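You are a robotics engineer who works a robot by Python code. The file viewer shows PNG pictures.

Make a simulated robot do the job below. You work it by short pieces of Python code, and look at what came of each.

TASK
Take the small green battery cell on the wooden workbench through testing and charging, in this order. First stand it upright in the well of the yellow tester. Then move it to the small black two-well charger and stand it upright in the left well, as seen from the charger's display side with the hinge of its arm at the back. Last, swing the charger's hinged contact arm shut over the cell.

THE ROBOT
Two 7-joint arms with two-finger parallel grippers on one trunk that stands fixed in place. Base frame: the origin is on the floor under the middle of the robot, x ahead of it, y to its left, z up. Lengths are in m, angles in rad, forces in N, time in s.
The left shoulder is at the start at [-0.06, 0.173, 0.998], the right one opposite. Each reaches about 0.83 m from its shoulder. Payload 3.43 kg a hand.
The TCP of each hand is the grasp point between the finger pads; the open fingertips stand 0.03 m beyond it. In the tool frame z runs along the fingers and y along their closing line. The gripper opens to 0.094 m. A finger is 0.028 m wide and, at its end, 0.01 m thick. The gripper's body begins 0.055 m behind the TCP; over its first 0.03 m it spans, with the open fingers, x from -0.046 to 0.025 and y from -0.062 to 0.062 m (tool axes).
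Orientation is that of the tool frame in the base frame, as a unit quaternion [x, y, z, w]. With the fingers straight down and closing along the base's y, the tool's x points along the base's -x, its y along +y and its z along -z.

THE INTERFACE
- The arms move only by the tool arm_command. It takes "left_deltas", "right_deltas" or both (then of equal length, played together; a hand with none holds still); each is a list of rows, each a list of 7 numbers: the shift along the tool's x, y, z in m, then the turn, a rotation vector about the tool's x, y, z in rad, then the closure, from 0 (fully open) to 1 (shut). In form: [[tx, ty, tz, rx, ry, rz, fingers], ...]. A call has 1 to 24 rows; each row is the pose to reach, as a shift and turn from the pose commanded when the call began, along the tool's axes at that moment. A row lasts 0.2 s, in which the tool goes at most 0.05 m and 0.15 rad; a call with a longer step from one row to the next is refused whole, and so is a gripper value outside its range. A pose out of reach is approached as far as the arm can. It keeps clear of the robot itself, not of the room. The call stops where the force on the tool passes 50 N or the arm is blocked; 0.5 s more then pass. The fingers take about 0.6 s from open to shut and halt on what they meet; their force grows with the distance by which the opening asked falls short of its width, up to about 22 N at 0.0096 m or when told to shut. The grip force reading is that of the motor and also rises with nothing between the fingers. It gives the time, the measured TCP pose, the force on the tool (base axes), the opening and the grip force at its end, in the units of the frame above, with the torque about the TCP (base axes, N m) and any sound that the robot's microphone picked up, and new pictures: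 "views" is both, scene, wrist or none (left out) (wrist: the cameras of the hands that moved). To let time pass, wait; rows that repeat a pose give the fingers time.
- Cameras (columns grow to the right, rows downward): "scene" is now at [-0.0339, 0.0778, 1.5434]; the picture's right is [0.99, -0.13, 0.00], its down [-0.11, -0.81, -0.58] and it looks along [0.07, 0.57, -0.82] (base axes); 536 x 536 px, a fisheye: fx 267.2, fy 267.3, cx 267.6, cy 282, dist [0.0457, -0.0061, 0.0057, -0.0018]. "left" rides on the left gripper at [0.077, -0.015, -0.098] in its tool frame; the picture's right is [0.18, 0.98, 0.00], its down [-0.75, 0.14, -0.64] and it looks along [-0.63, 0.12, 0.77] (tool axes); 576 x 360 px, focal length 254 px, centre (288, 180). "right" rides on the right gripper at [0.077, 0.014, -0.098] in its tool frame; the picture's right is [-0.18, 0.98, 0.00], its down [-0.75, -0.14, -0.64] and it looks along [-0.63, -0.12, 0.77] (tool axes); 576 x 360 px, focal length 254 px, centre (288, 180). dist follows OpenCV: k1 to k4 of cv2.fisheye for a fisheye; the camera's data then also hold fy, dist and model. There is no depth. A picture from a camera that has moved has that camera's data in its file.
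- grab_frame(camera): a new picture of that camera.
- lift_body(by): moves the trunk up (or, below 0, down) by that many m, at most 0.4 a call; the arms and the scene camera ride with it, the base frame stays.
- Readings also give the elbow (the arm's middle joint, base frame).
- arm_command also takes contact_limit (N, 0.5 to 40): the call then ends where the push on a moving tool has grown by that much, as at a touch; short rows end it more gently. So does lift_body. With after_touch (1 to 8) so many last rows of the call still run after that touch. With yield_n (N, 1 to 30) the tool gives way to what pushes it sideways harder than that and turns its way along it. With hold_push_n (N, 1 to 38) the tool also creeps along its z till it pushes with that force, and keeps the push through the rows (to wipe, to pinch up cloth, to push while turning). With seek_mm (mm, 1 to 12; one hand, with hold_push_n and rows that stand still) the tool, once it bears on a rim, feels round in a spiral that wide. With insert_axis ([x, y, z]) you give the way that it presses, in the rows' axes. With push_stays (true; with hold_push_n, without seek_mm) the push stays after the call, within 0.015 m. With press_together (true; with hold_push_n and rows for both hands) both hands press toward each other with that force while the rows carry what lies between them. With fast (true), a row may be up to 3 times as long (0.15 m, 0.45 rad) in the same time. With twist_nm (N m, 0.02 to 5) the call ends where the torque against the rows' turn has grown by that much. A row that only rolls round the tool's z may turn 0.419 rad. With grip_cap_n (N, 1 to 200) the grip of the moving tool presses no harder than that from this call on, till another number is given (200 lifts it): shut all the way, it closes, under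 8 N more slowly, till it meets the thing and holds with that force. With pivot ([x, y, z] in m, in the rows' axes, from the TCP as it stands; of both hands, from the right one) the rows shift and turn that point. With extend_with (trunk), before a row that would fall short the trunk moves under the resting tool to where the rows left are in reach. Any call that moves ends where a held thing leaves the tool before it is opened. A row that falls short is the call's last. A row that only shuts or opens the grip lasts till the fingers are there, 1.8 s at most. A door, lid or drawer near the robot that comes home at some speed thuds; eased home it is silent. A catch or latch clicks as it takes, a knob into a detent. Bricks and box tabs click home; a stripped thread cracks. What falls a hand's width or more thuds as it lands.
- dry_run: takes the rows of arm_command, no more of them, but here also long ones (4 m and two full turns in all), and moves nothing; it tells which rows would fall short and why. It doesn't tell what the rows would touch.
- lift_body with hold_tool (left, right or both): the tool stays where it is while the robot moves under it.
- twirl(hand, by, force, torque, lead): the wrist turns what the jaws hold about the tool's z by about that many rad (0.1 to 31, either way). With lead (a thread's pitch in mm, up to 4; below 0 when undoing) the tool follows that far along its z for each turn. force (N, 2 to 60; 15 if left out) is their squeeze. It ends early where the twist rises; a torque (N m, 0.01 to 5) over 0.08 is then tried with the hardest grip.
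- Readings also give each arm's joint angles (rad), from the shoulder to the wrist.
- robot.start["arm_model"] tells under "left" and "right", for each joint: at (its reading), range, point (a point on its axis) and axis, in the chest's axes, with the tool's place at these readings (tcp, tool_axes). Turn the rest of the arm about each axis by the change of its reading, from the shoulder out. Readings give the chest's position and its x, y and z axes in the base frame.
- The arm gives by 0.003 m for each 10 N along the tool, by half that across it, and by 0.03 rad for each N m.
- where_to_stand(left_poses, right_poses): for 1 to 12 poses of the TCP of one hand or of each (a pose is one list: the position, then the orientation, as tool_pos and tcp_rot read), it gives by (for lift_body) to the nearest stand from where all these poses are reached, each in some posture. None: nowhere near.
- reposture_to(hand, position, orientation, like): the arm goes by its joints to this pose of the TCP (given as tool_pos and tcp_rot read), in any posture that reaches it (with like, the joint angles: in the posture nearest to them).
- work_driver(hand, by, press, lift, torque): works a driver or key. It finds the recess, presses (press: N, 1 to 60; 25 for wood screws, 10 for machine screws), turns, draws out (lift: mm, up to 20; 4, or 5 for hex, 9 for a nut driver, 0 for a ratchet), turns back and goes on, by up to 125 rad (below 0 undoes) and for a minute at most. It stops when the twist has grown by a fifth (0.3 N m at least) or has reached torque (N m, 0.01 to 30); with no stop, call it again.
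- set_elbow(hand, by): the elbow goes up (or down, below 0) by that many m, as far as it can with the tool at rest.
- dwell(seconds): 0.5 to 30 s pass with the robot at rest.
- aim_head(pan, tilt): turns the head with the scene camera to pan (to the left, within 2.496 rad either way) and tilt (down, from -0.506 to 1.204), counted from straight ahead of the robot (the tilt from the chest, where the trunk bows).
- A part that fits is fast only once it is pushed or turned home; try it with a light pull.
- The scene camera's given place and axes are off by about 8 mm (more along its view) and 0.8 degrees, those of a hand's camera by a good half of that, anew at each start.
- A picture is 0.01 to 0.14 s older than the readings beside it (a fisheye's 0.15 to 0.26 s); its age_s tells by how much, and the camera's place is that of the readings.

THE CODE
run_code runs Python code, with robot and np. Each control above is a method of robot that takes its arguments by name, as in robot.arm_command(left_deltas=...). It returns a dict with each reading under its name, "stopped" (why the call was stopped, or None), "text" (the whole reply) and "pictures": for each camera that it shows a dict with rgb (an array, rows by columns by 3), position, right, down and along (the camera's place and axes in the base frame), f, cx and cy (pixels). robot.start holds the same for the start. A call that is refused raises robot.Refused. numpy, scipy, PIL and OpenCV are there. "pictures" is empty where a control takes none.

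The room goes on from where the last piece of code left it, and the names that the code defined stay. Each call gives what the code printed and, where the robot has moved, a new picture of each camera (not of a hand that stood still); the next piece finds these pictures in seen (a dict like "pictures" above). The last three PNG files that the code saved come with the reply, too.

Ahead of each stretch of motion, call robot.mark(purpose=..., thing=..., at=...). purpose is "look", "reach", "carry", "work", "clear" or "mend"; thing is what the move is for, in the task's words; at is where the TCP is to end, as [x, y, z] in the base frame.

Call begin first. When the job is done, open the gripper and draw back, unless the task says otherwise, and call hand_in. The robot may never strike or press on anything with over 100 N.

Request:
begin()

```text
The code runs in /workdir/runs/start0.
time: 0.0
left_tool_pos: [0.2374, 0.3602, 1.2154]
left_tcp_rot: [0.0, 1.0, 0.0, 0.0]
left_force: [0.8, 0.3, -0.1]
left_ft_torque: [-0.02, -0.06, 0.01]
left_opening: 0.094
left_gripper_force: 0.0
left_joint angles: [0.29, -0.154, 0.171, 1.225, -0.312, 1.857, -0.267]
left_elbow: [-0.0282, 0.2738, 1.3038]
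right_tool_pos: [0.2928, 0.0533, 1.1497]
right_tcp_rot: [0.001, 1.0, 0.0, 0.001]
right_force: [-0.5, -0.2, -0.7]
right_ft_torque: [0.01, 0.01, 0.01]
right_opening: 0.0941
right_gripper_force: 0.0
right_joint angles: [-0.703, 0.417, 0.255, 1.213, -0.429, 1.716, 0.901]
right_elbow: [0.0997, -0.1649, 1.2792]
trunk travel left (down, up): [-0.275, 0.06]
chest position: [-0.0889, 0.0003, 1.0023]
chest axes: [[0.9891, -0.0002, -0.1472], [0.0002, 1.0, 0.0], [0.1472, 0.0, 0.9891]]
head pan, tilt: [1.442, 0.955]
at 0 s; pictures: scene, right, left
```

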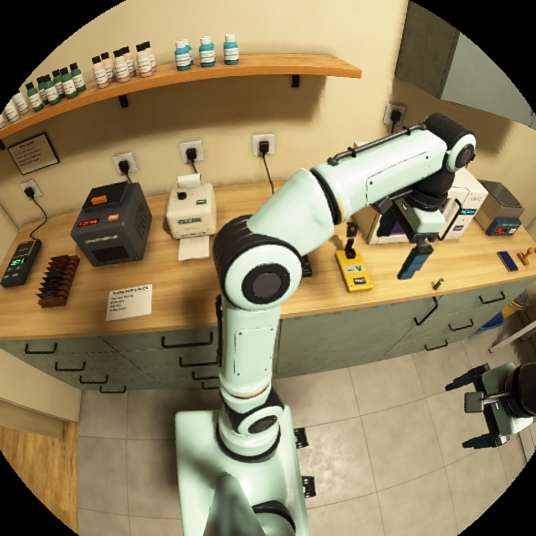

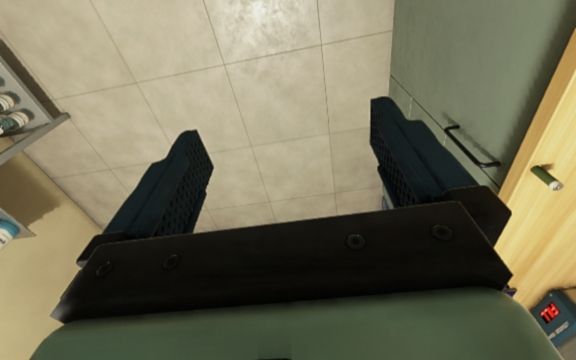

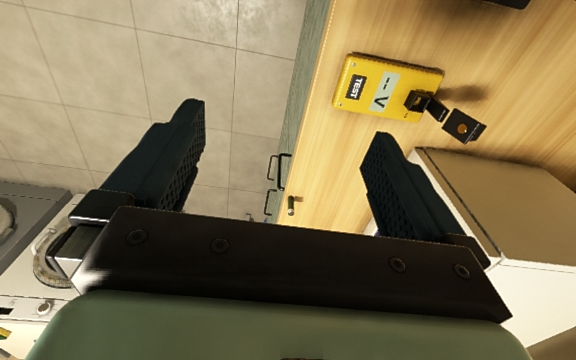

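```python
import json
from PIL import Image
st=robot.start
for k,v in st.items():
    if k not in('pictures','text'): print(k,v)
for c,p in st['pictures'].items():
    print(c,{k:v for k,v in p.items() if k!='rgb'})
def save(rgb,name,box=None,s=3):
    im=Image.fromarray(np.asarray(rgb).astype(np.uint8))
    if box: im=im.crop(box)
    im=im.resize((int(im.width*s),int(im.height*s)),Image.BICUBIC); im.save(name)
save(st['pictures']['scene']['rgb'],'s.png',(268,150,536,350),4)
save(st['pictures']['left']['rgb'],'l.png',(260,0,576,240),3.5)
save(st['pictures']['scene']['rgb'],'s2.png',None,2)
```

```text
stopped None
time 0.0
left_tool_pos [0.2374, 0.3602, 1.2154]
left_tcp_rot [0.0, 1.0, 0.0, 0.0]
left_force [0.8, 0.3, -0.1]
left_ft_torque [-0.02, -0.06, 0.01]
left_opening 0.094
left_gripper_force 0.0
left_joint angles [0.29, -0.154, 0.171, 1.225, -0.312, 1.857, -0.267]
left_elbow [-0.0282, 0.2738, 1.3038]
right_tool_pos [0.2928, 0.0533, 1.1497]
right_tcp_rot [0.001, 1.0, 0.0, 0.001]
right_force [-0.5, -0.2, -0.7]
right_ft_torque [0.01, 0.01, 0.01]
right_opening 0.0941
right_gripper_force 0.0
right_joint angles [-0.703, 0.417, 0.255, 1.213, -0.429, 1.716, 0.901]
right_elbow [0.0997, -0.1649, 1.2792]
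trunk travel left (down, up) [-0.275, 0.06]
chest position [-0.0889, 0.0003, 1.0023]
chest axes [[0.9891, -0.0002, -0.1472], [0.0002, 1.0, 0.0], [0.1472, 0.0, 0.9891]]
head pan, tilt [1.442, 0.955]
arm_model {'left': {'at': [0.28938, -0.15307, 0.17034, 1.22522, -0.31294, 1.85633, -0.26651], 'range': [[-2.25147, 2.25147], [-1.46608, 2.05949], [-2.56563, 2.56563], [0.03491, 2.56563], [-2.86234, 2.86234], [-2.00713, 2.00713], [-3.00197, 3.00197]], 'point': [[0.03, 0.1192, -0.1485], [0.03, 0.1734, 0.0], [0.0159, 0.2023, 0.0912], [0.0177, 0.2752, 0.3077], [0.0843, 0.3072, 0.3775], [0.2613, 0.3581, 0.4615], [0.2716, 0.3581, 0.3923]], 'axis': [[0.0, 0.3429, 0.9394], [-0.2854, 0.9003, -0.3286], [0.1461, -0.298, -0.9433], [-0.1208, 0.941, -0.316], [-0.8743, -0.2516, -0.415], [-0.2596, 0.965, -0.038], [-0.1472, -0.0006, 0.9891]], 'slides': [False, False, False, False, False, False, False], 'tcp': [0.2914, 0.3582, 0.2588], 'tool_axes': [[-0.9891, 0.001, -0.1472], [0.0009, 1.0, 0.0008], [0.1472, 0.0006, -0.9891]]}, 'right': {'at': [-0.70372, 0.41644, 0.25517, 1.21388, -0.4297, 1.71496, 0.90146], 'range': [[-2.25147, 2.25147], [-1.46608, 2.05949], [-2.56563, 2.56563], [0.03491, 2.56563], [-2.86234, 2.86234], [-2.00713, 2.00713], [-3.00197, 3.00197]], 'point': [[0.03, -0.1192, -0.1485], [0.03, -0.1734, 0.0], [0.0598, -0.18, 0.0918], [0.1476, -0.165, 0.3022], [0.2074, -0.104, 0.3572], [0.3262, 0.0529, 0.4044], [0.3365, 0.0529, 0.3351]], 'axis': [[0.0, 0.3429, -0.9394], [-0.6471, 0.7162, 0.2614], [0.3084, -0.0678, 0.9489], [-0.8021, 0.5177, 0.2977], [0.5869, 0.7754, 0.2329], [-0.7751, 0.6213, -0.1151], [0.1472, 0.0004, -0.9891]], 'slides': [False, False, False, False, False, False, False], 'tcp': [0.3563, 0.053, 0.2016], 'tool_axes': [[-0.9891, 0.001, -0.1472], [0.0009, 1.0, 0.0006], [0.1472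, 0.0004, -0.9891]]}}
scene {'position': array([-0.0339,  0.0778,  1.5434]), 'right': array([ 0.9916, -0.1295,  0.    ]), 'down': array([-0.1058, -0.8097, -0.5772]), 'along': array([ 0.0748,  0.5723, -0.8166]), 'f': 267.2, 'cx': 267.6, 'cy': 282.0, 'fy': 267.3, 'dist': array([ 0.0457, -0.0061,  0.0057, -0.0018]), 'model': 'fisheye', 'age_s': 0.217}
right {'position': array([0.2163, 0.0671, 1.2485]), 'right': array([1.855e-01, 9.827e-01, 8.000e-04]), 'down': array([ 0.7534, -0.1428,  0.6419]), 'along': array([ 0.6309, -0.1184, -0.7667]), 'f': 254.2, 'cx': 288.0, 'cy': 180.0, 'age_s': 0.015}
left {'position': array([0.1603, 0.3438, 1.3128]), 'right': array([-1.827e-01,  9.831e-01,  9.000e-04]), 'down': array([0.7538, 0.1395, 0.6421]), 'along': array([ 0.6312,  0.118 , -0.7666]), 'f': 254.2, 'cx': 288.0, 'cy': 180.0, 'age_s': 0.019}
at 0 s; pictures: s.png, l.png, s2.png
```

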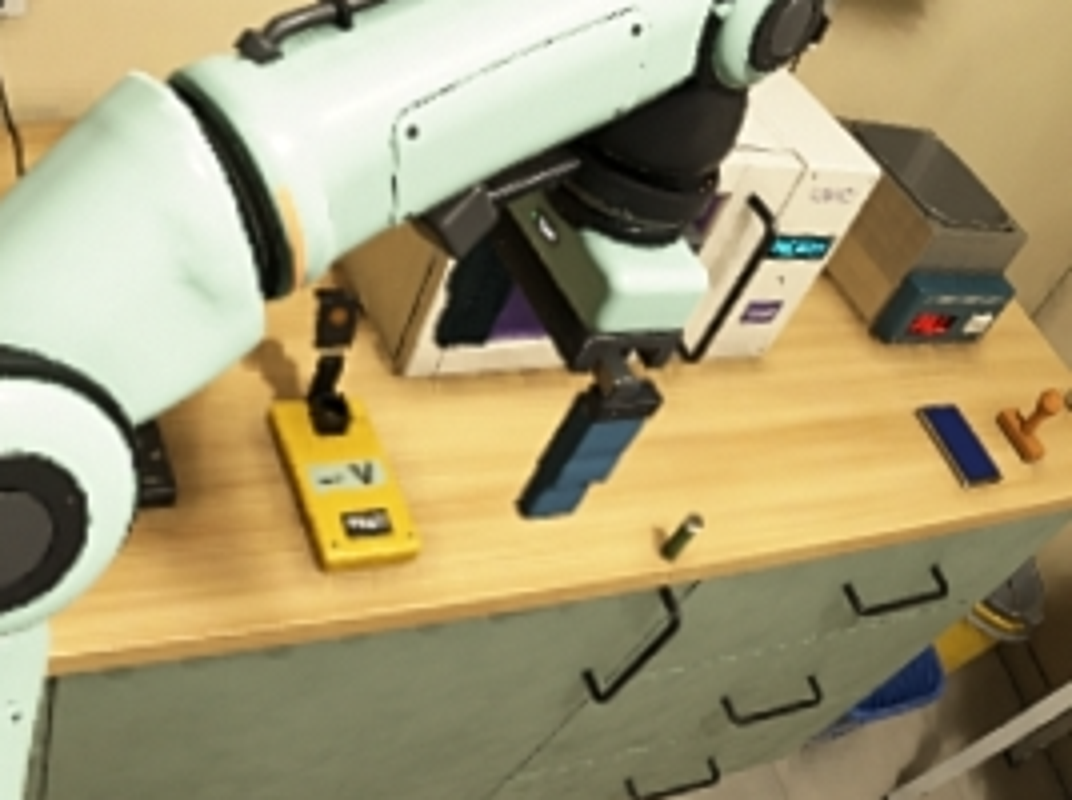

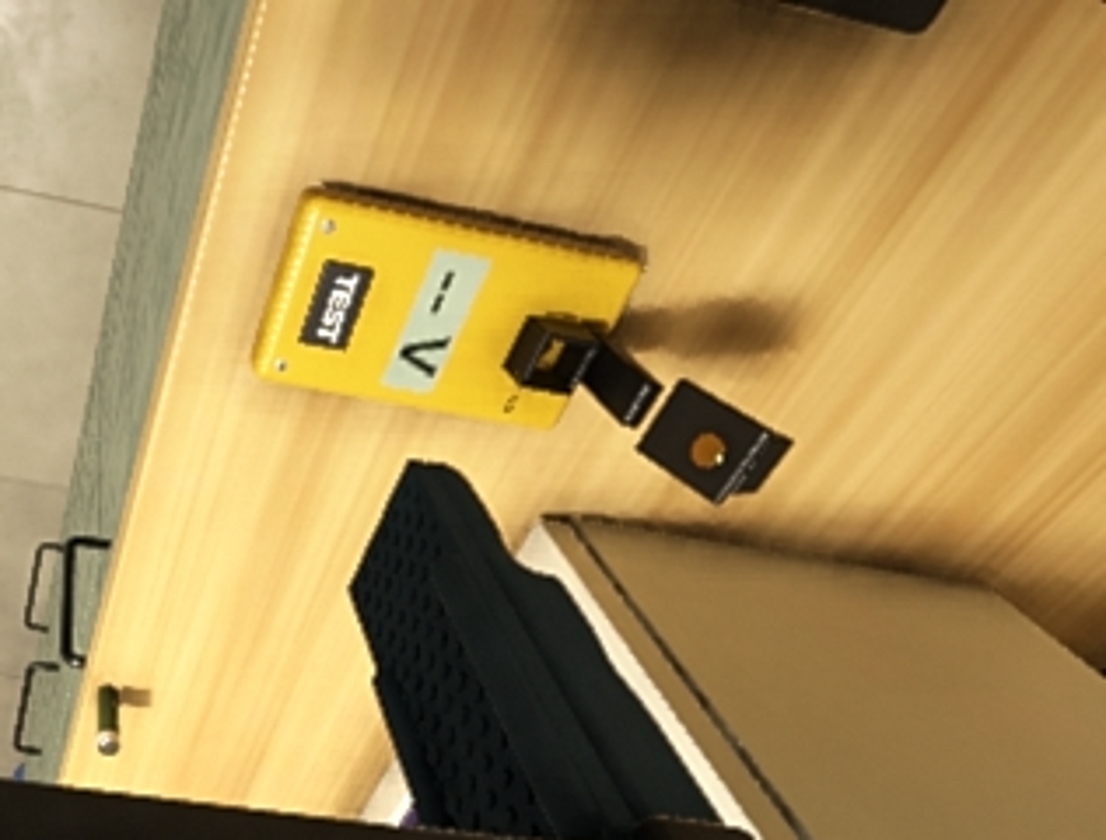

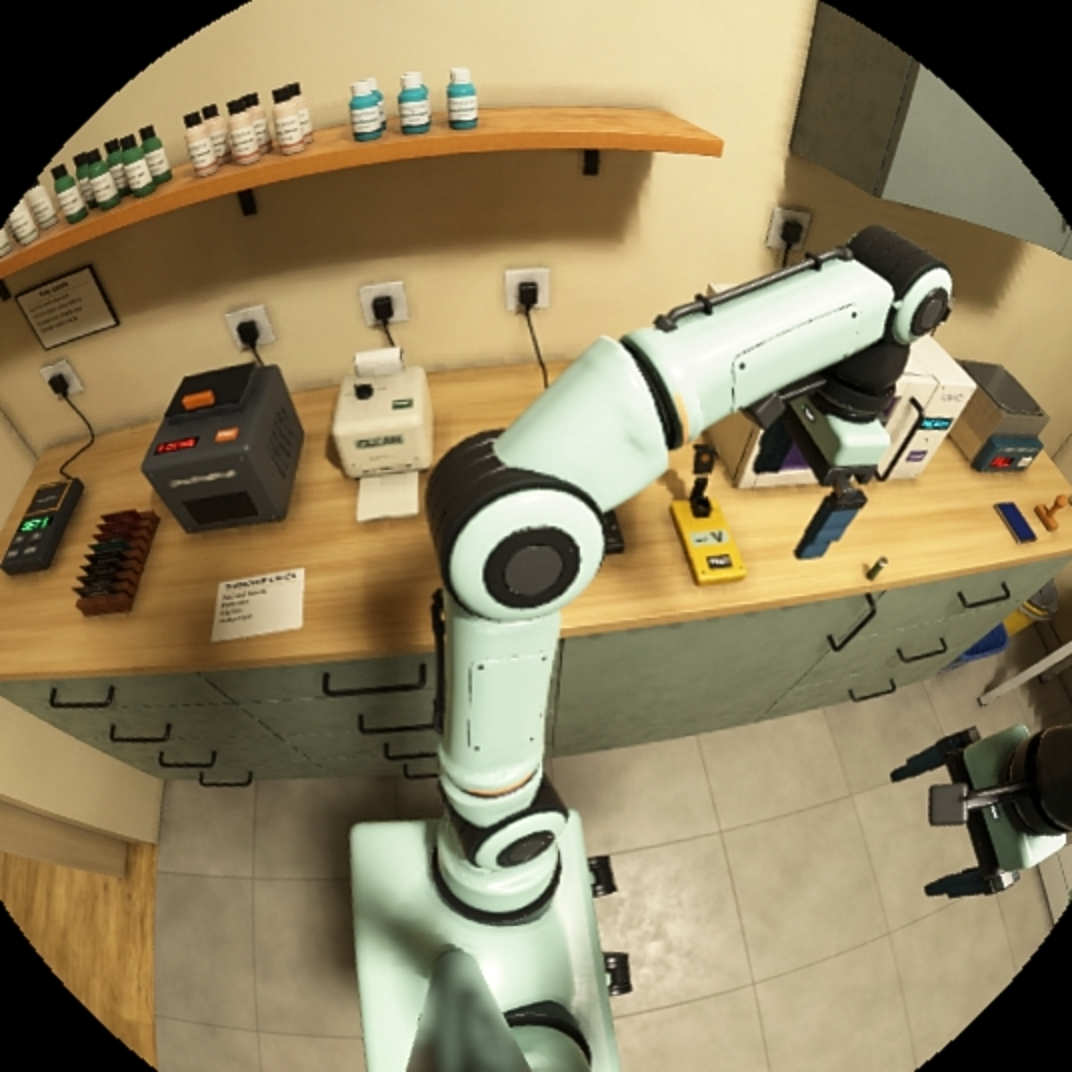

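```python
import cv2
from scipy.spatial.transform import Rotation as R
def ray(p,u,v):
    if p.get('model')=='fisheye':
        K=np.array([[p['f'],0,p['cx']],[0,p['fy'],p['cy']],[0,0,1.]])
        xy=cv2.fisheye.undistortPoints(np.array([[[u,v]]],float),K,np.array(p['dist'],float))[0,0]
    else: xy=np.array([(u-p['cx'])/p['f'],(v-p['cy'])/p['f']])
    d=xy[0]*np.array(p['right'])+xy[1]*np.array(p['down'])+np.array(p['along'])
    return np.array(p['position']),d/np.linalg.norm(d)
def proj(p,X):
    d=np.array(X,float)-p['position']
    c=np.array([d@p['right'],d@p['down'],d@p['along']])
    if p.get('model')=='fisheye':
        r=np.hypot(c[0],c[1]);th=np.arctan2(r,c[2]);k=p['dist']
        td=th*(1+k[0]*th**2+k[1]*th**4+k[2]*th**6+k[3]*th**8)
        return np.array([p['cx']+p['f']*td*c[0]/r,p['cy']+p['fy']*td*c[1]/r])
    return np.array([p['cx']+p['f']*c[0]/c[2],p['cy']+p['f']*c[1]/c[2]])
def tri(*obs):
    A=np.zeros((3,3));b=np.zeros(3);rs=[ray(*o) for o in obs]
    for o,d in rs:
        M=np.eye(3)-np.outer(d,d);A+=M;b+=M@o
    X=np.linalg.solve(A,b)
    return X.round(4),[round(float(np.linalg.norm(np.cross(X-o,d))),4) for o,d in rs]
def onz(p,u,v,z):
    o,d=ray(p,u,v);return (o+d*(z-o[2])/d[2]).round(4)
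P0=st['pictures'];S0,L0,R0=P0['scene'],P0['left'],P0['right']
save(S0['rgb'],'s.png',(420,264,460,304),20)
save(L0['rgb'],'l.png',(270,185,310,225),20)
save(R0['rgb'],'r.png',(525,158,570,198),20)
```

```text
at 0 s; pictures: s.png, l.png, r.png
```

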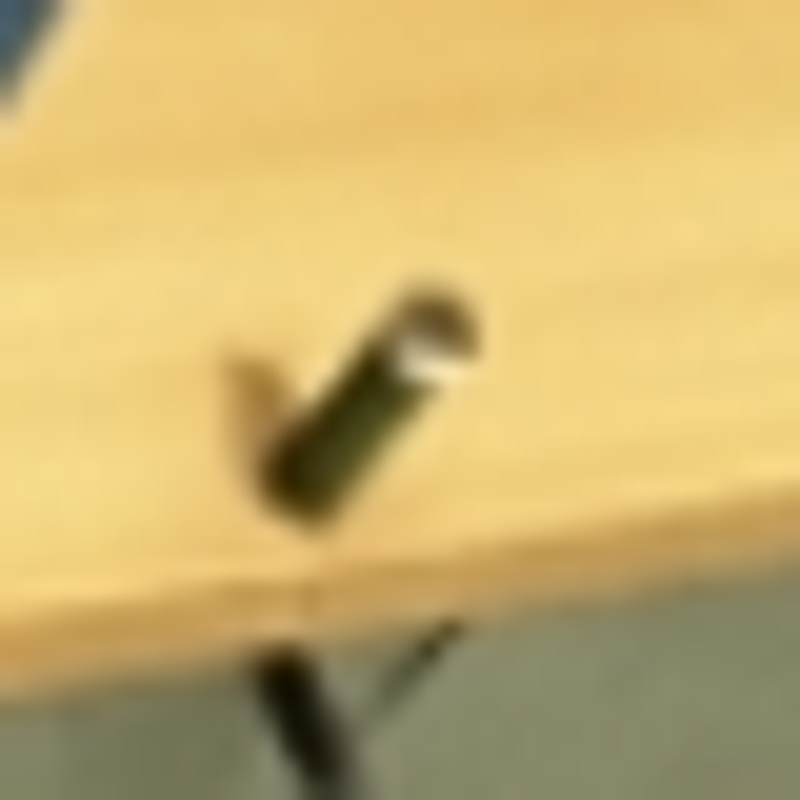

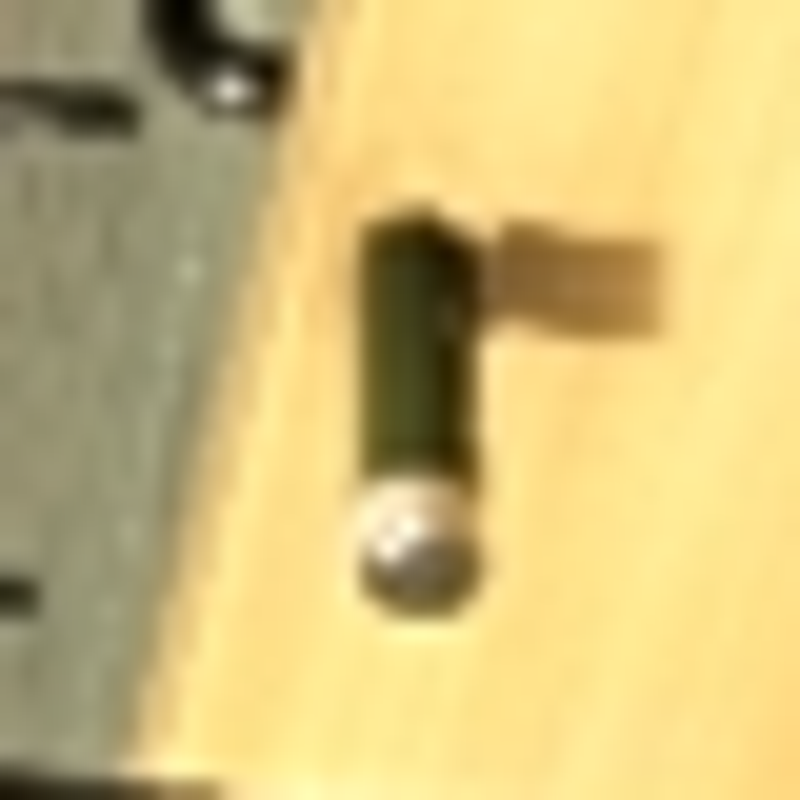

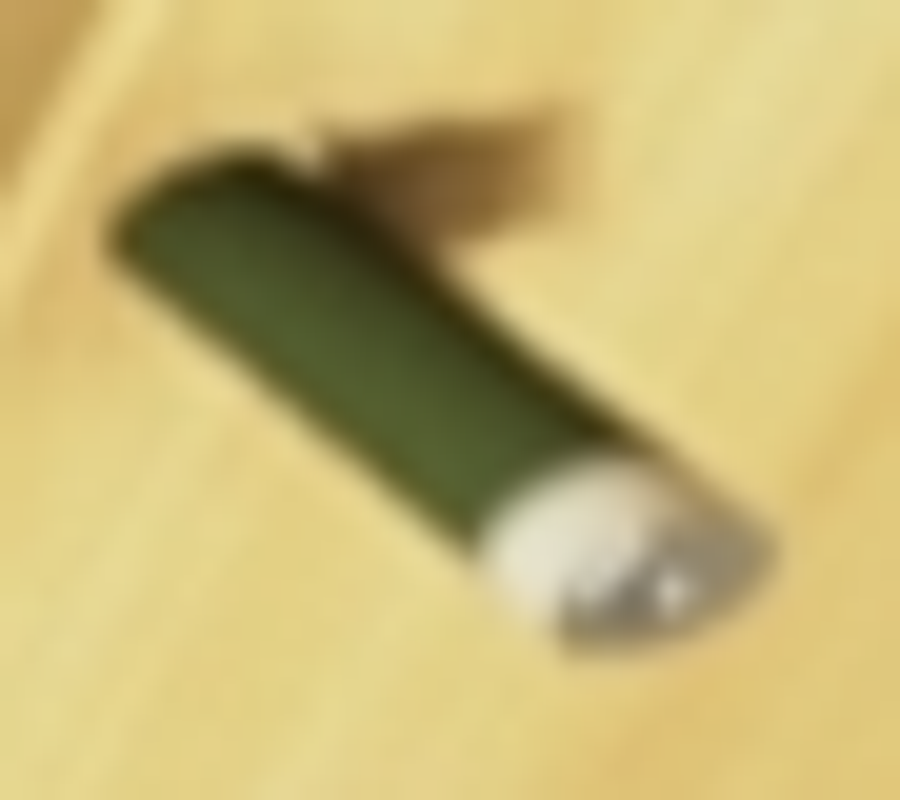

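```python
top=[(S0,420+435/20,264+325/20),(L0,270+420/20,185+572/20),(R0,525+665/20,158+590/20)]
bot=[(S0,420+305/20,264+490/20),(L0,270+418/20,185+255/20),(R0,525+215/20,158+210/20)]
for o in (top,bot):
    print(tri(*o),tri(o[1],o[2]),tri(o[0],o[1]),tri(o[0],o[2]))
save(S0['rgb'],'s.png',(325,215,385,300),12)
save(L0['rgb'],'l.png',(390,70,500,155),10)
```

```text
(array([0.543 , 0.4211, 0.9614]), [0.0046, 0.0048, 0.0003]) (array([0.5405, 0.4206, 0.9605]), [0.0025, 0.0025]) (array([0.5454, 0.422 , 0.9589]), [0.0047, 0.0047]) (array([0.5457, 0.4222, 0.9621]), [0.0022, 0.0022])
(array([0.5422, 0.4209, 0.9163]), [0.006, 0.0053, 0.0007]) (array([0.5396, 0.4207, 0.9146]), [0.0023, 0.0023]) (array([0.5437, 0.4213, 0.9151]), [0.0057, 0.0057]) (array([0.5445, 0.4211, 0.9177]), [0.0033, 0.0033])
at 0 s; pictures: s.png, l.png
```

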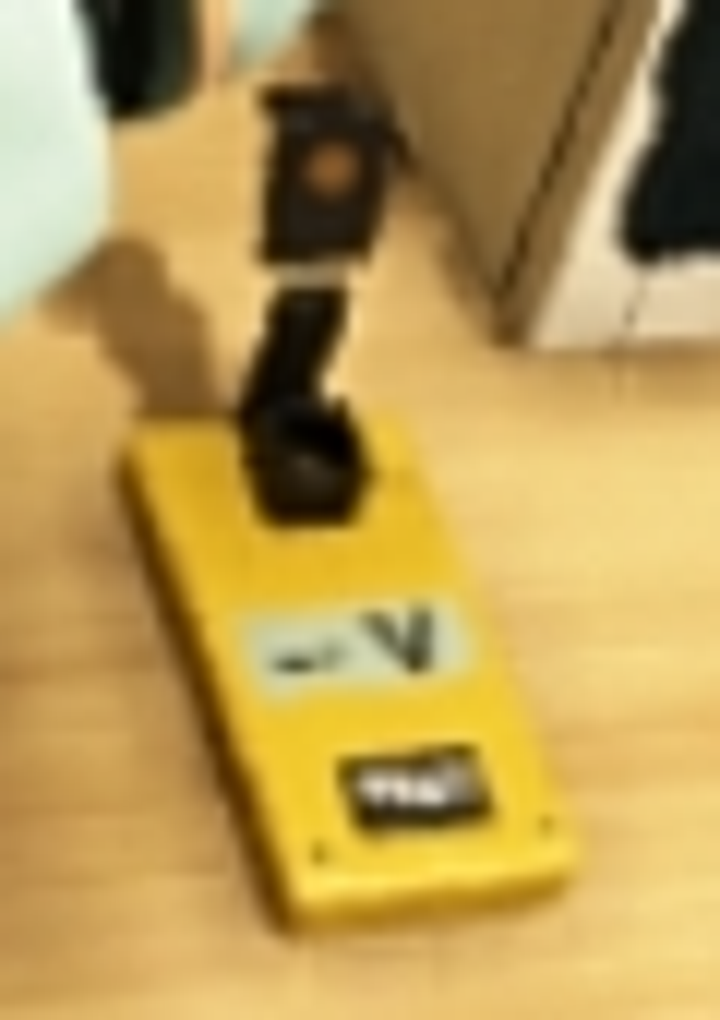

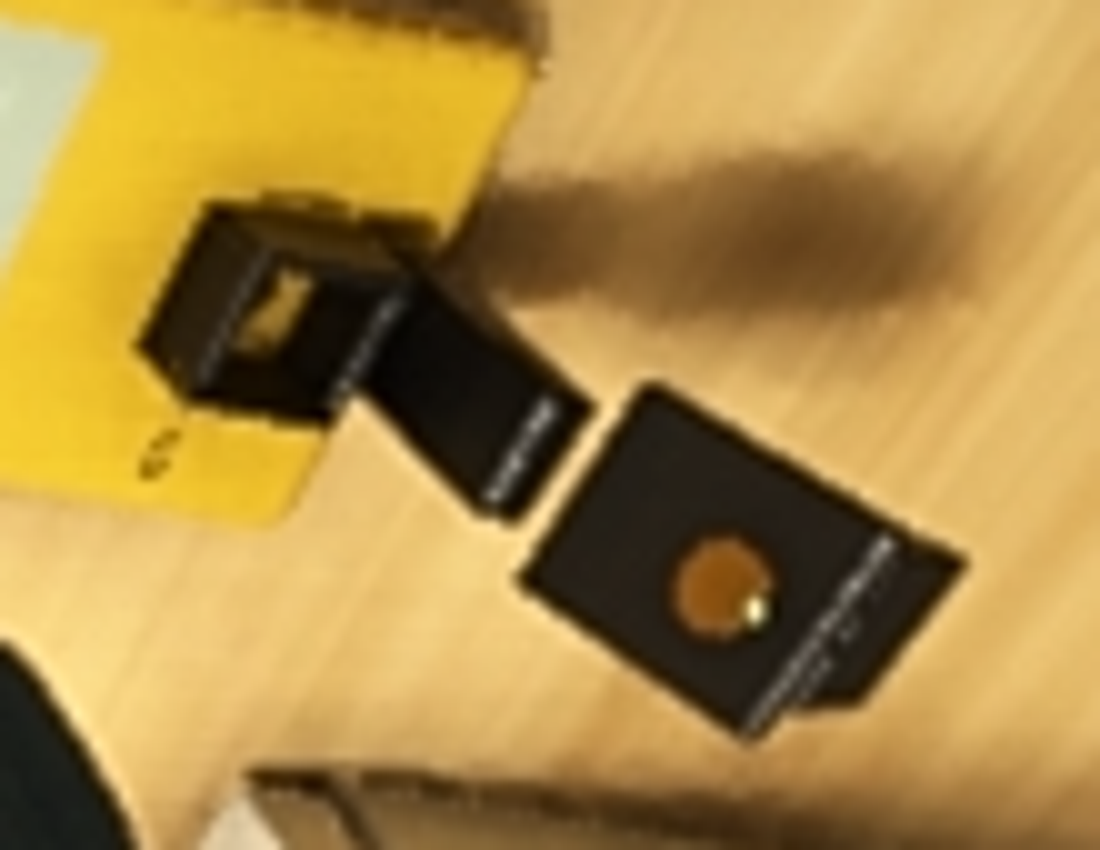

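```python
def s_(x,y): return (S0,325+x/12,215+y/12)
def l_(x,y): return (L0,390+x/10,70+y/10)
def l35(x,y): return (L0,260+x/3.5,y/3.5)
print('copper',tri(s_(330,168),l_(722,587)))
print('screwL',tri(s_(320,853),l35(328,226)))
print('screwR',tri(s_(547,823),l35(281,365)))
print('TEST',tri(s_(415,790),l35(336,304)))
print('backL',tri(s_(135,430),l35(642,262)))
print('backR',tri(s_(410,415),l35(555,428)))
print('post top',tri(s_(312,288),l_(535,460)))
print('well base FL',tri(s_(265,522),l_(210,207)))
print('well base FR',tri(s_(355,520),l_(137,345)))
print('well top c',tri(s_(315,440),l_(300,335)))
for n,(u,v) in dict(chg_corner=(311,275),chg_l=(303,276),chg_back=(308,256)).items(): print(n,onz(S0,u,v,0.915))
print(onz(L0,260+920/3.5,33/3.5,0.915),onz(L0,260+780/3.5,0,0.915),onz(L0,260+945/3.5,0,0.915))
print('box corner',onz(L0,260+540/3.5,515/3.5,0.915),onz(S0,268+402/4,150+376/4,0.915),onz(S0,268+762/4,150+356/4,0.915))
print('edge',onz(L0,260+262/3.5,0,0.915),onz(L0,260+60/3.5,780/3.5,0.915))
```

```text
copper (array([0.2585, 0.5565, 1.0639]), [0.0004, 0.0004])
screwL (array([0.2431, 0.4455, 0.9592]), [0.0025, 0.0025])
screwR (array([0.2989, 0.4446, 0.9614]), [0.0034, 0.0034])
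TEST (array([0.27  , 0.4578, 0.9618]), [0.0029, 0.0029])
backL (array([0.2273, 0.5552, 0.9819]), [0.0007, 0.0007])
backR (array([0.2944, 0.5523, 0.9859]), [0.0044, 0.0044])
post top (array([0.261 , 0.5527, 1.0295]), [0.0001, 0.0001])
well base FL (array([0.256 , 0.531 , 0.9718]), [0.0001, 0.0001])
well base FR (array([0.2757, 0.5271, 0.9758]), [0.0018, 0.0018])
well top c (array([0.2636, 0.5365, 0.9956]), [0.0015, 0.0015])
chg_corner [0.1542 0.5267 0.915 ]
chg_l [0.1297 0.5261 0.915 ]
chg_back [0.1617 0.6004 0.915 ]
[0.1459 0.6539 0.915 ] [0.1464 0.5957 0.915 ] [0.1354 0.6551 0.915 ]
box corner [0.3678 0.6194 0.915 ] [0.3821 0.6299 0.915 ] [0.7999 0.6269 0.915 ]
edge [0.1811 0.4091 0.915 ] [0.6232 0.4039 0.915 ]
at 0 s; pictures: none, as the robot has not moved
```

```python
cur={'p':np.array(st['left_tool_pos']),'q':np.array(st['left_tcp_rot']),'g':0.0}
LOG=[]
def ori(yaw,lean=0.):
    # yaw about base z from the default down pose; lean>0: fingers point toward tool -x
    return R.from_euler('z',yaw,degrees=True)*R.from_quat([0,1,0,0])*R.from_euler('y',-lean,degrees=True)
def rows_to(poses):
    R0_=R.from_quat(cur['q'])
    return [[*map(float,R0_.inv().apply(np.array(p)-cur['p'])),*map(float,(R0_.inv()*r).as_rotvec()),float(g)] for p,r,g in poses]
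def path(wps,r1=None,g1=None,n=None,vmax=0.042,wmax=0.135):
    from scipy.interpolate import PchipInterpolator
    pts=np.array([cur['p']]+[np.array(w,float) for w in wps])
    r0=R.from_quat(cur['q']); r1=r0 if r1 is None else r1
    g0=cur['g']; g1=g0 if g1 is None else g1
    rv=(r0.inv()*r1).as_rotvec()
    d=np.r_[0,np.cumsum(np.linalg.norm(np.diff(pts,axis=0),axis=1)+1e-9)]
    f=PchipInterpolator(d/d[-1],pts) if len(pts)>2 else (lambda s: pts[0]+s*(pts[1]-pts[0]))
    def prof(t,a=0.25):
        v=1/(1-a)
        return v*t*t/(2*a) if t<a else (1-v*(1-t)**2/(2*a) if t>1-a else v*(t-a/2))
    if n is None: n=max(3,int(np.ceil(max(d[-1]/vmax,np.linalg.norm(rv)/wmax)/0.75)))
    out=[]
    for i in range(1,n+1):
        s=prof(i/n); out.append((f(s),r0*R.from_rotvec(rv*s),g0+(g1-g0)*s))
    return out
def upd(r):
    cur['p']=np.array(r['left_tool_pos']);cur['q']=np.array(r['left_tcp_rot'])
    print({k:r.get(k) for k in('stopped','time','left_tool_pos','left_tcp_rot','left_force','left_ft_torque','left_opening','left_gripper_force','left_elbow','left_joint angles')})
    LOG.append(r)
def go(poses,**kw):
    r=robot.arm_command(left_deltas=rows_to(poses),**kw); cur['g']=poses[-1][2]; upd(r); return r
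ps=path([[0.535,0.41,1.06]],ori(92),0.45)
print(len(ps))
print(robot.dry_run(left_deltas=rows_to(ps))['text'])
seq=[([0.535,0.41,1.06],ori(92),.45),([0.542,0.416,0.972],ori(92),.45),([0.542,0.416,1.06],ori(92),.45),([0.265,0.535,1.06],ori(95),.45),([0.265,0.535,1.0],ori(95),.45),([0.265,0.535,1.06],ori(95),.45),([0.1,0.6,1.06],ori(95),.45),([0.1,0.6,1.0],ori(95),.45)]
print(robot.dry_run(left_deltas=rows_to(seq))['text'])
```

```text
16
left hand would fall short: row 10, 11, 12, 13, 14, 15, 16 (row 10: joint 6 at its end (1 is at the shoulder); short by 0.007 m and 0.035 rad; no clear posture reaches the last pose from here; with extend_with the robot looks for a place from which the rows are in reach)
left hand would fall short: row 1, 2, 3, 4 (row 1: joint 6 at its end (1 is at the shoulder); short by 0.118 m and 0.559 rad; another posture of the arm reaches the last pose; with extend_with the robot looks for a place from which the rows are in reach)
at 0 s; pictures: scene
```

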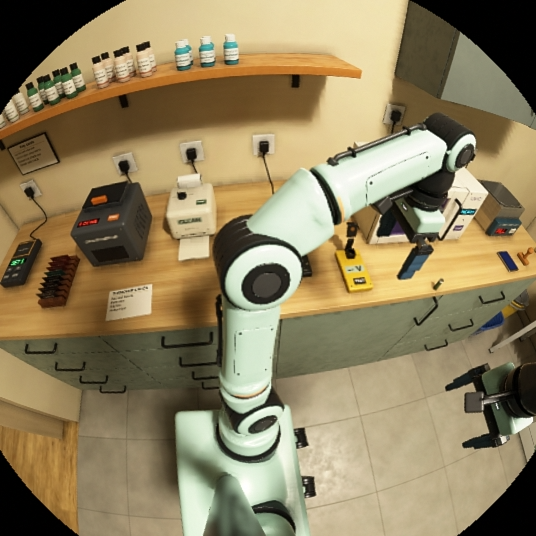

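```python
for lean in (15,20,25,30,35):
  for yaw in (30,50):
    o=ori(yaw,lean)
    seq=[([0.50,0.40,1.04],o,.45),([0.540,0.420,0.97],o,.45),([0.535,0.42,1.03],o,.45),([0.265,0.52,1.06],ori(95,lean),.45),([0.265,0.535,1.0],ori(95,lean),.45),([0.265,0.535,1.06],ori(95,lean),.45),([0.1,0.6,1.06],ori(95,lean),.45),([0.1,0.6,1.0],ori(95,lean),.45)]
    print(lean,yaw,robot.dry_run(left_deltas=rows_to(seq))['text'])
for lean in (0,10,20):
    print(lean,robot.where_to_stand(left_poses=[[0.54,0.42,z,*map(float,ori(30,lean).as_quat())] for z in (0.97,1.02)])['text'])
```

```text
15 30 left hand would fall short: row 3 (row 3: the arm is stretched; short by 0.029 m and 0.0 rad; another posture of the arm reaches the last pose; with extend_with the robot looks for a place from which the rows are in reach)
15 50 left hand would fall short: row 3 (row 3: the arm is stretched; short by 0.051 m and 0.0 rad; another posture of the arm reaches the last pose; with extend_with the robot looks for a place from which the rows are in reach)
20 30 every row is in reach
20 50 every row is in reach
25 30 every row is in reach
25 50 every row is in reach
30 30 every row is in reach
30 50 every row is in reach
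35 30 every row is in reach
35 50 every row is in reach
0 by: None
10 by: None
20 by: None
at 0 s; pictures: scene
```

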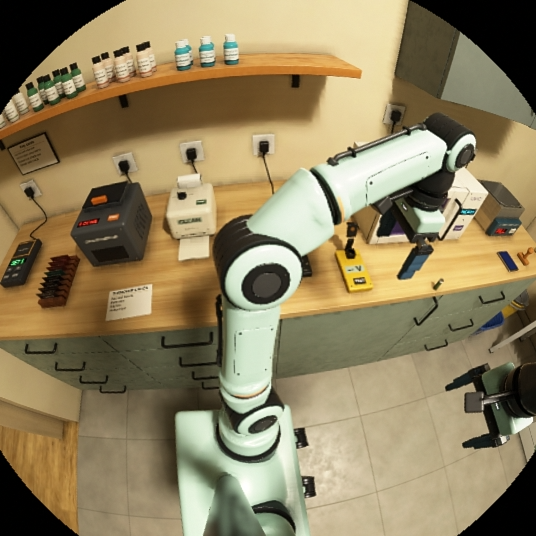

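```python
def bright(rgb,g=0.5): return (255*(np.asarray(rgb)/255.)**g).astype(np.uint8)
save(bright(L0['rgb']),'l.png',(345,120,495,260),7)
save(bright(L0['rgb']),'l2.png',(80,85,230,225),7)
```

```text
at 0 s; pictures: l.png, l2.png
```

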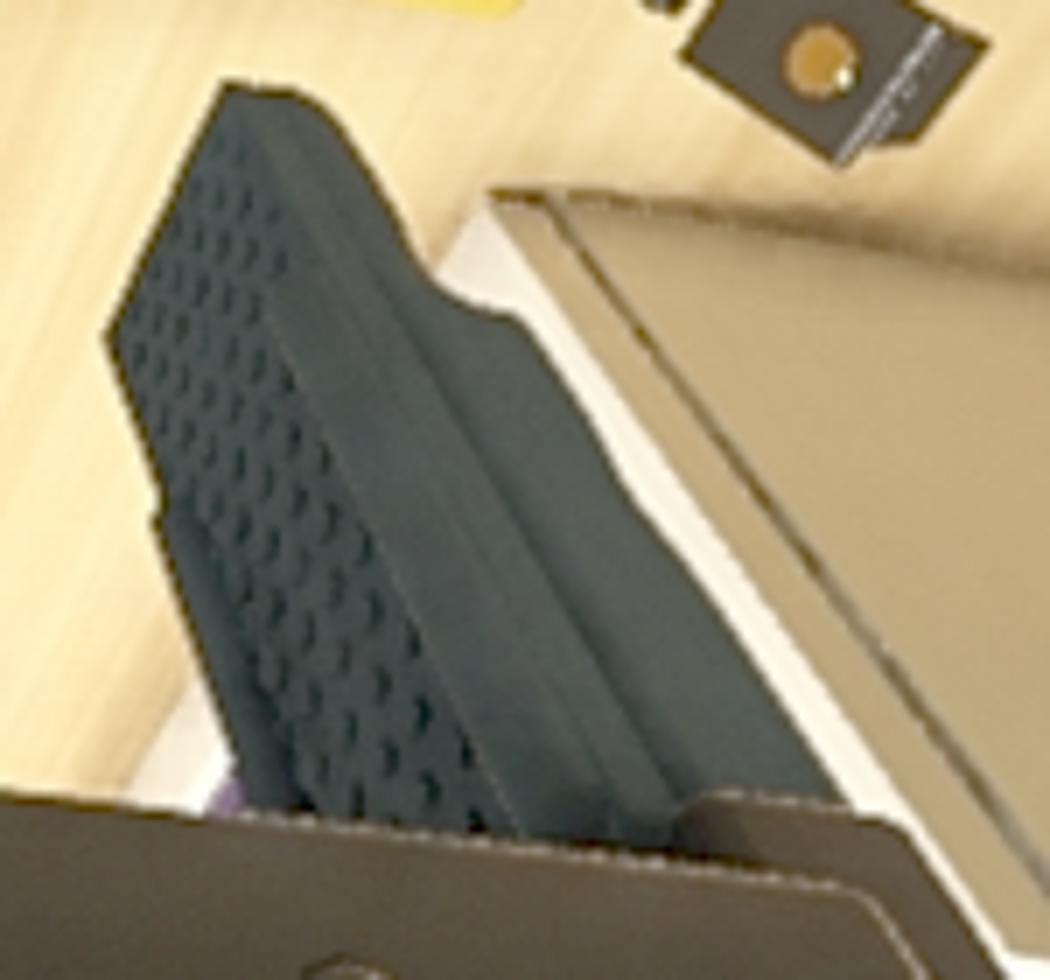

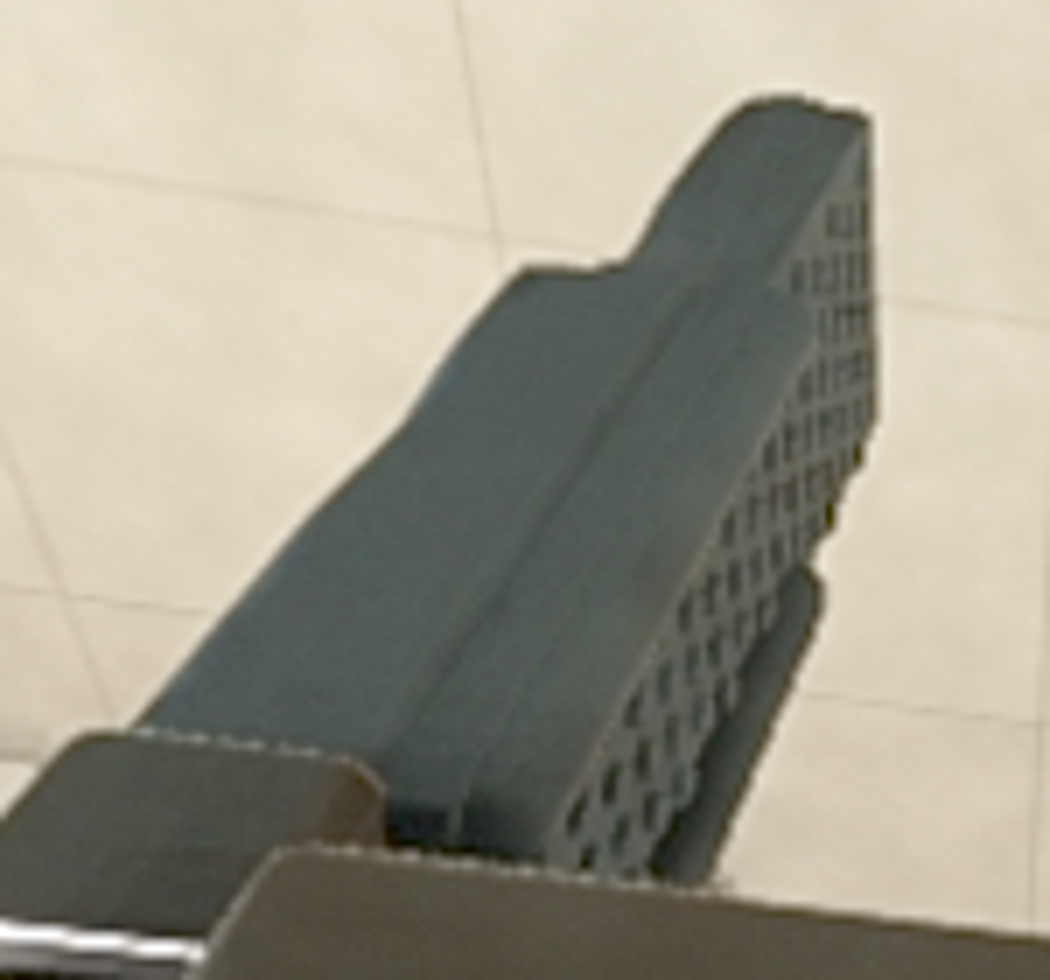

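```python
Rt=R.from_quat(st['left_tcp_rot']);pt=np.array(st['left_tool_pos'])
CT={k:Rt.inv().apply(L0[k]) for k in('right','down','along')};CT['position']=Rt.inv().apply(L0['position']-pt);CT.update(f=L0['f'],cx=288.,cy=180.)
print(CT)
fing=[((0.014,0.047,0.03),(345+226/7,120+82/7)),((-0.014,0.047,0.03),(345+106/7,120+338/7)),((0.014,-0.047,0.03),(80+870/7,85+116/7)),((-0.014,-0.047,0.03),(80+880/7,85+415/7))]
for X,uv in fing:
    o,d=ray(CT,*uv); print(X,np.round(uv,1),proj(CT,X).round(1),(o+d*(0.03-o[2])/d[2]).round(4))
LEAN=25
o=ori(30,LEAN)
zt=o.apply([0,0,1])
pre=np.array([0.542,0.421,0.968])-0.075*zt
print(pre)
ps=path([pre],o,0.5)
print(len(ps),robot.dry_run(left_deltas=rows_to(ps))['text'])
```

```text
{'right': array([ 1.827e-01,  9.831e-01, -9.000e-04]), 'down': array([-0.7538,  0.1395, -0.6421]), 'along': array([-0.6312,  0.118 ,  0.7666]), 'position': array([ 0.0771, -0.0164, -0.0974]), 'f': 254.2, 'cx': 288.0, 'cy': 180.0}
(0.014, 0.047, 0.03) [377.3 131.7] [376.9 135.5] [0.0163 0.0463 0.03  ]
(-0.014, 0.047, 0.03) [360.1 168.3] [359.2 173.3] [-0.0101  0.0461  0.03  ]
(0.014, -0.047, 0.03) [204.3 101.6] [208.8 106.9] [ 0.0165 -0.0492  0.03  ]
(-0.014, -0.047, 0.03) [205.7 144.3] [209.4 150.8] [-0.0098 -0.0491  0.03  ]
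[0.51455014 0.40515182 1.03597308]
11 every row is in reach
at 0 s; pictures: scene
```

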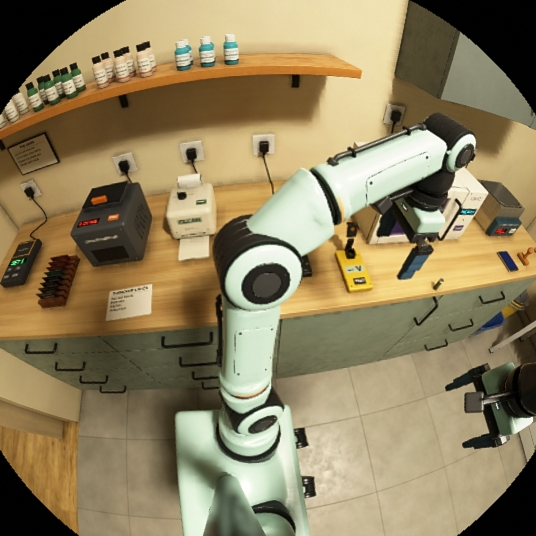

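```python
robot.mark(purpose="reach",thing="green battery cell",at=[0.542,0.421,0.968])
r1=go(path([pre],o,0.5,n=13))
```

```text
{'stopped': None, 'time': 3.0, 'left_tool_pos': [0.5156, 0.4031, 1.0366], 'left_tcp_rot': [-0.25, 0.944, 0.053, 0.209], 'left_force': [-0.3, 0.6, 0.7], 'left_ft_torque': [0.0, 0.0, 0.01], 'left_opening': 0.0469, 'left_gripper_force': 0.1, 'left_elbow': [0.1447, 0.2993, 1.2137], 'left_joint angles': [0.218, 0.463, 0.101, 0.997, -0.532, 1.08, 0.403]}
at 3 s; pictures: scene, left
```

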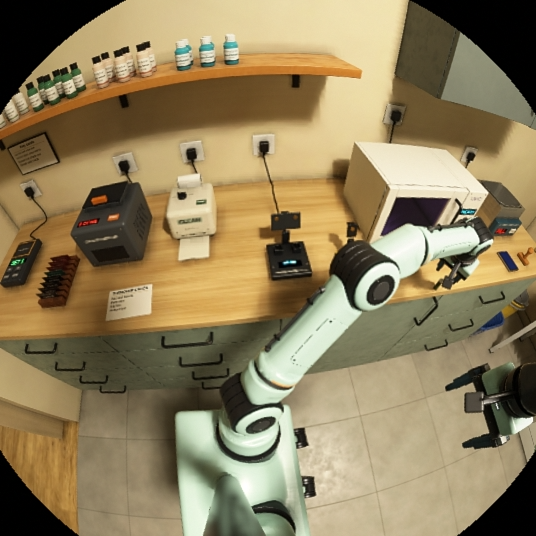

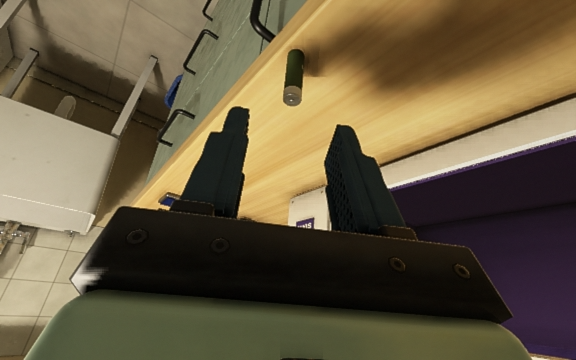

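```python
S1,L1=seen['scene'],seen['left']
print({k:v for k,v in L1.items() if k!='rgb'});print({k:v for k,v in S1.items() if k!='rgb'})
save(bright(S1['rgb'],0.6),'s.png',(255,200,325,290),11)
save(bright(L1['rgb'],0.8),'l.png',(260,40,330,115),13)
save(bright(L1['rgb'],0.5),'l2.png',(200,95,390,225),6)
```

```text
{'position': array([0.4253, 0.3351, 1.0916]), 'right': array([-0.6309,  0.7718, -0.0791]), 'down': array([0.2895, 0.3289, 0.8989]), 'along': array([ 0.7198,  0.5442, -0.431 ]), 'f': 254.2, 'cx': 288.0, 'cy': 180.0, 'age_s': 0.035}
{'position': array([-0.0337,  0.0778,  1.5434]), 'right': array([ 9.916e-01, -1.294e-01, -1.000e-04]), 'down': array([-0.1057, -0.8097, -0.5772]), 'along': array([ 0.0746,  0.5723, -0.8166]), 'f': 267.2, 'cx': 267.6, 'cy': 282.0, 'fy': 267.3, 'dist': array([ 0.0457, -0.0061,  0.0057, -0.0018]), 'model': 'fisheye', 'age_s': 0.233}
at 3 s; pictures: s.png, l.png, l2.png
```

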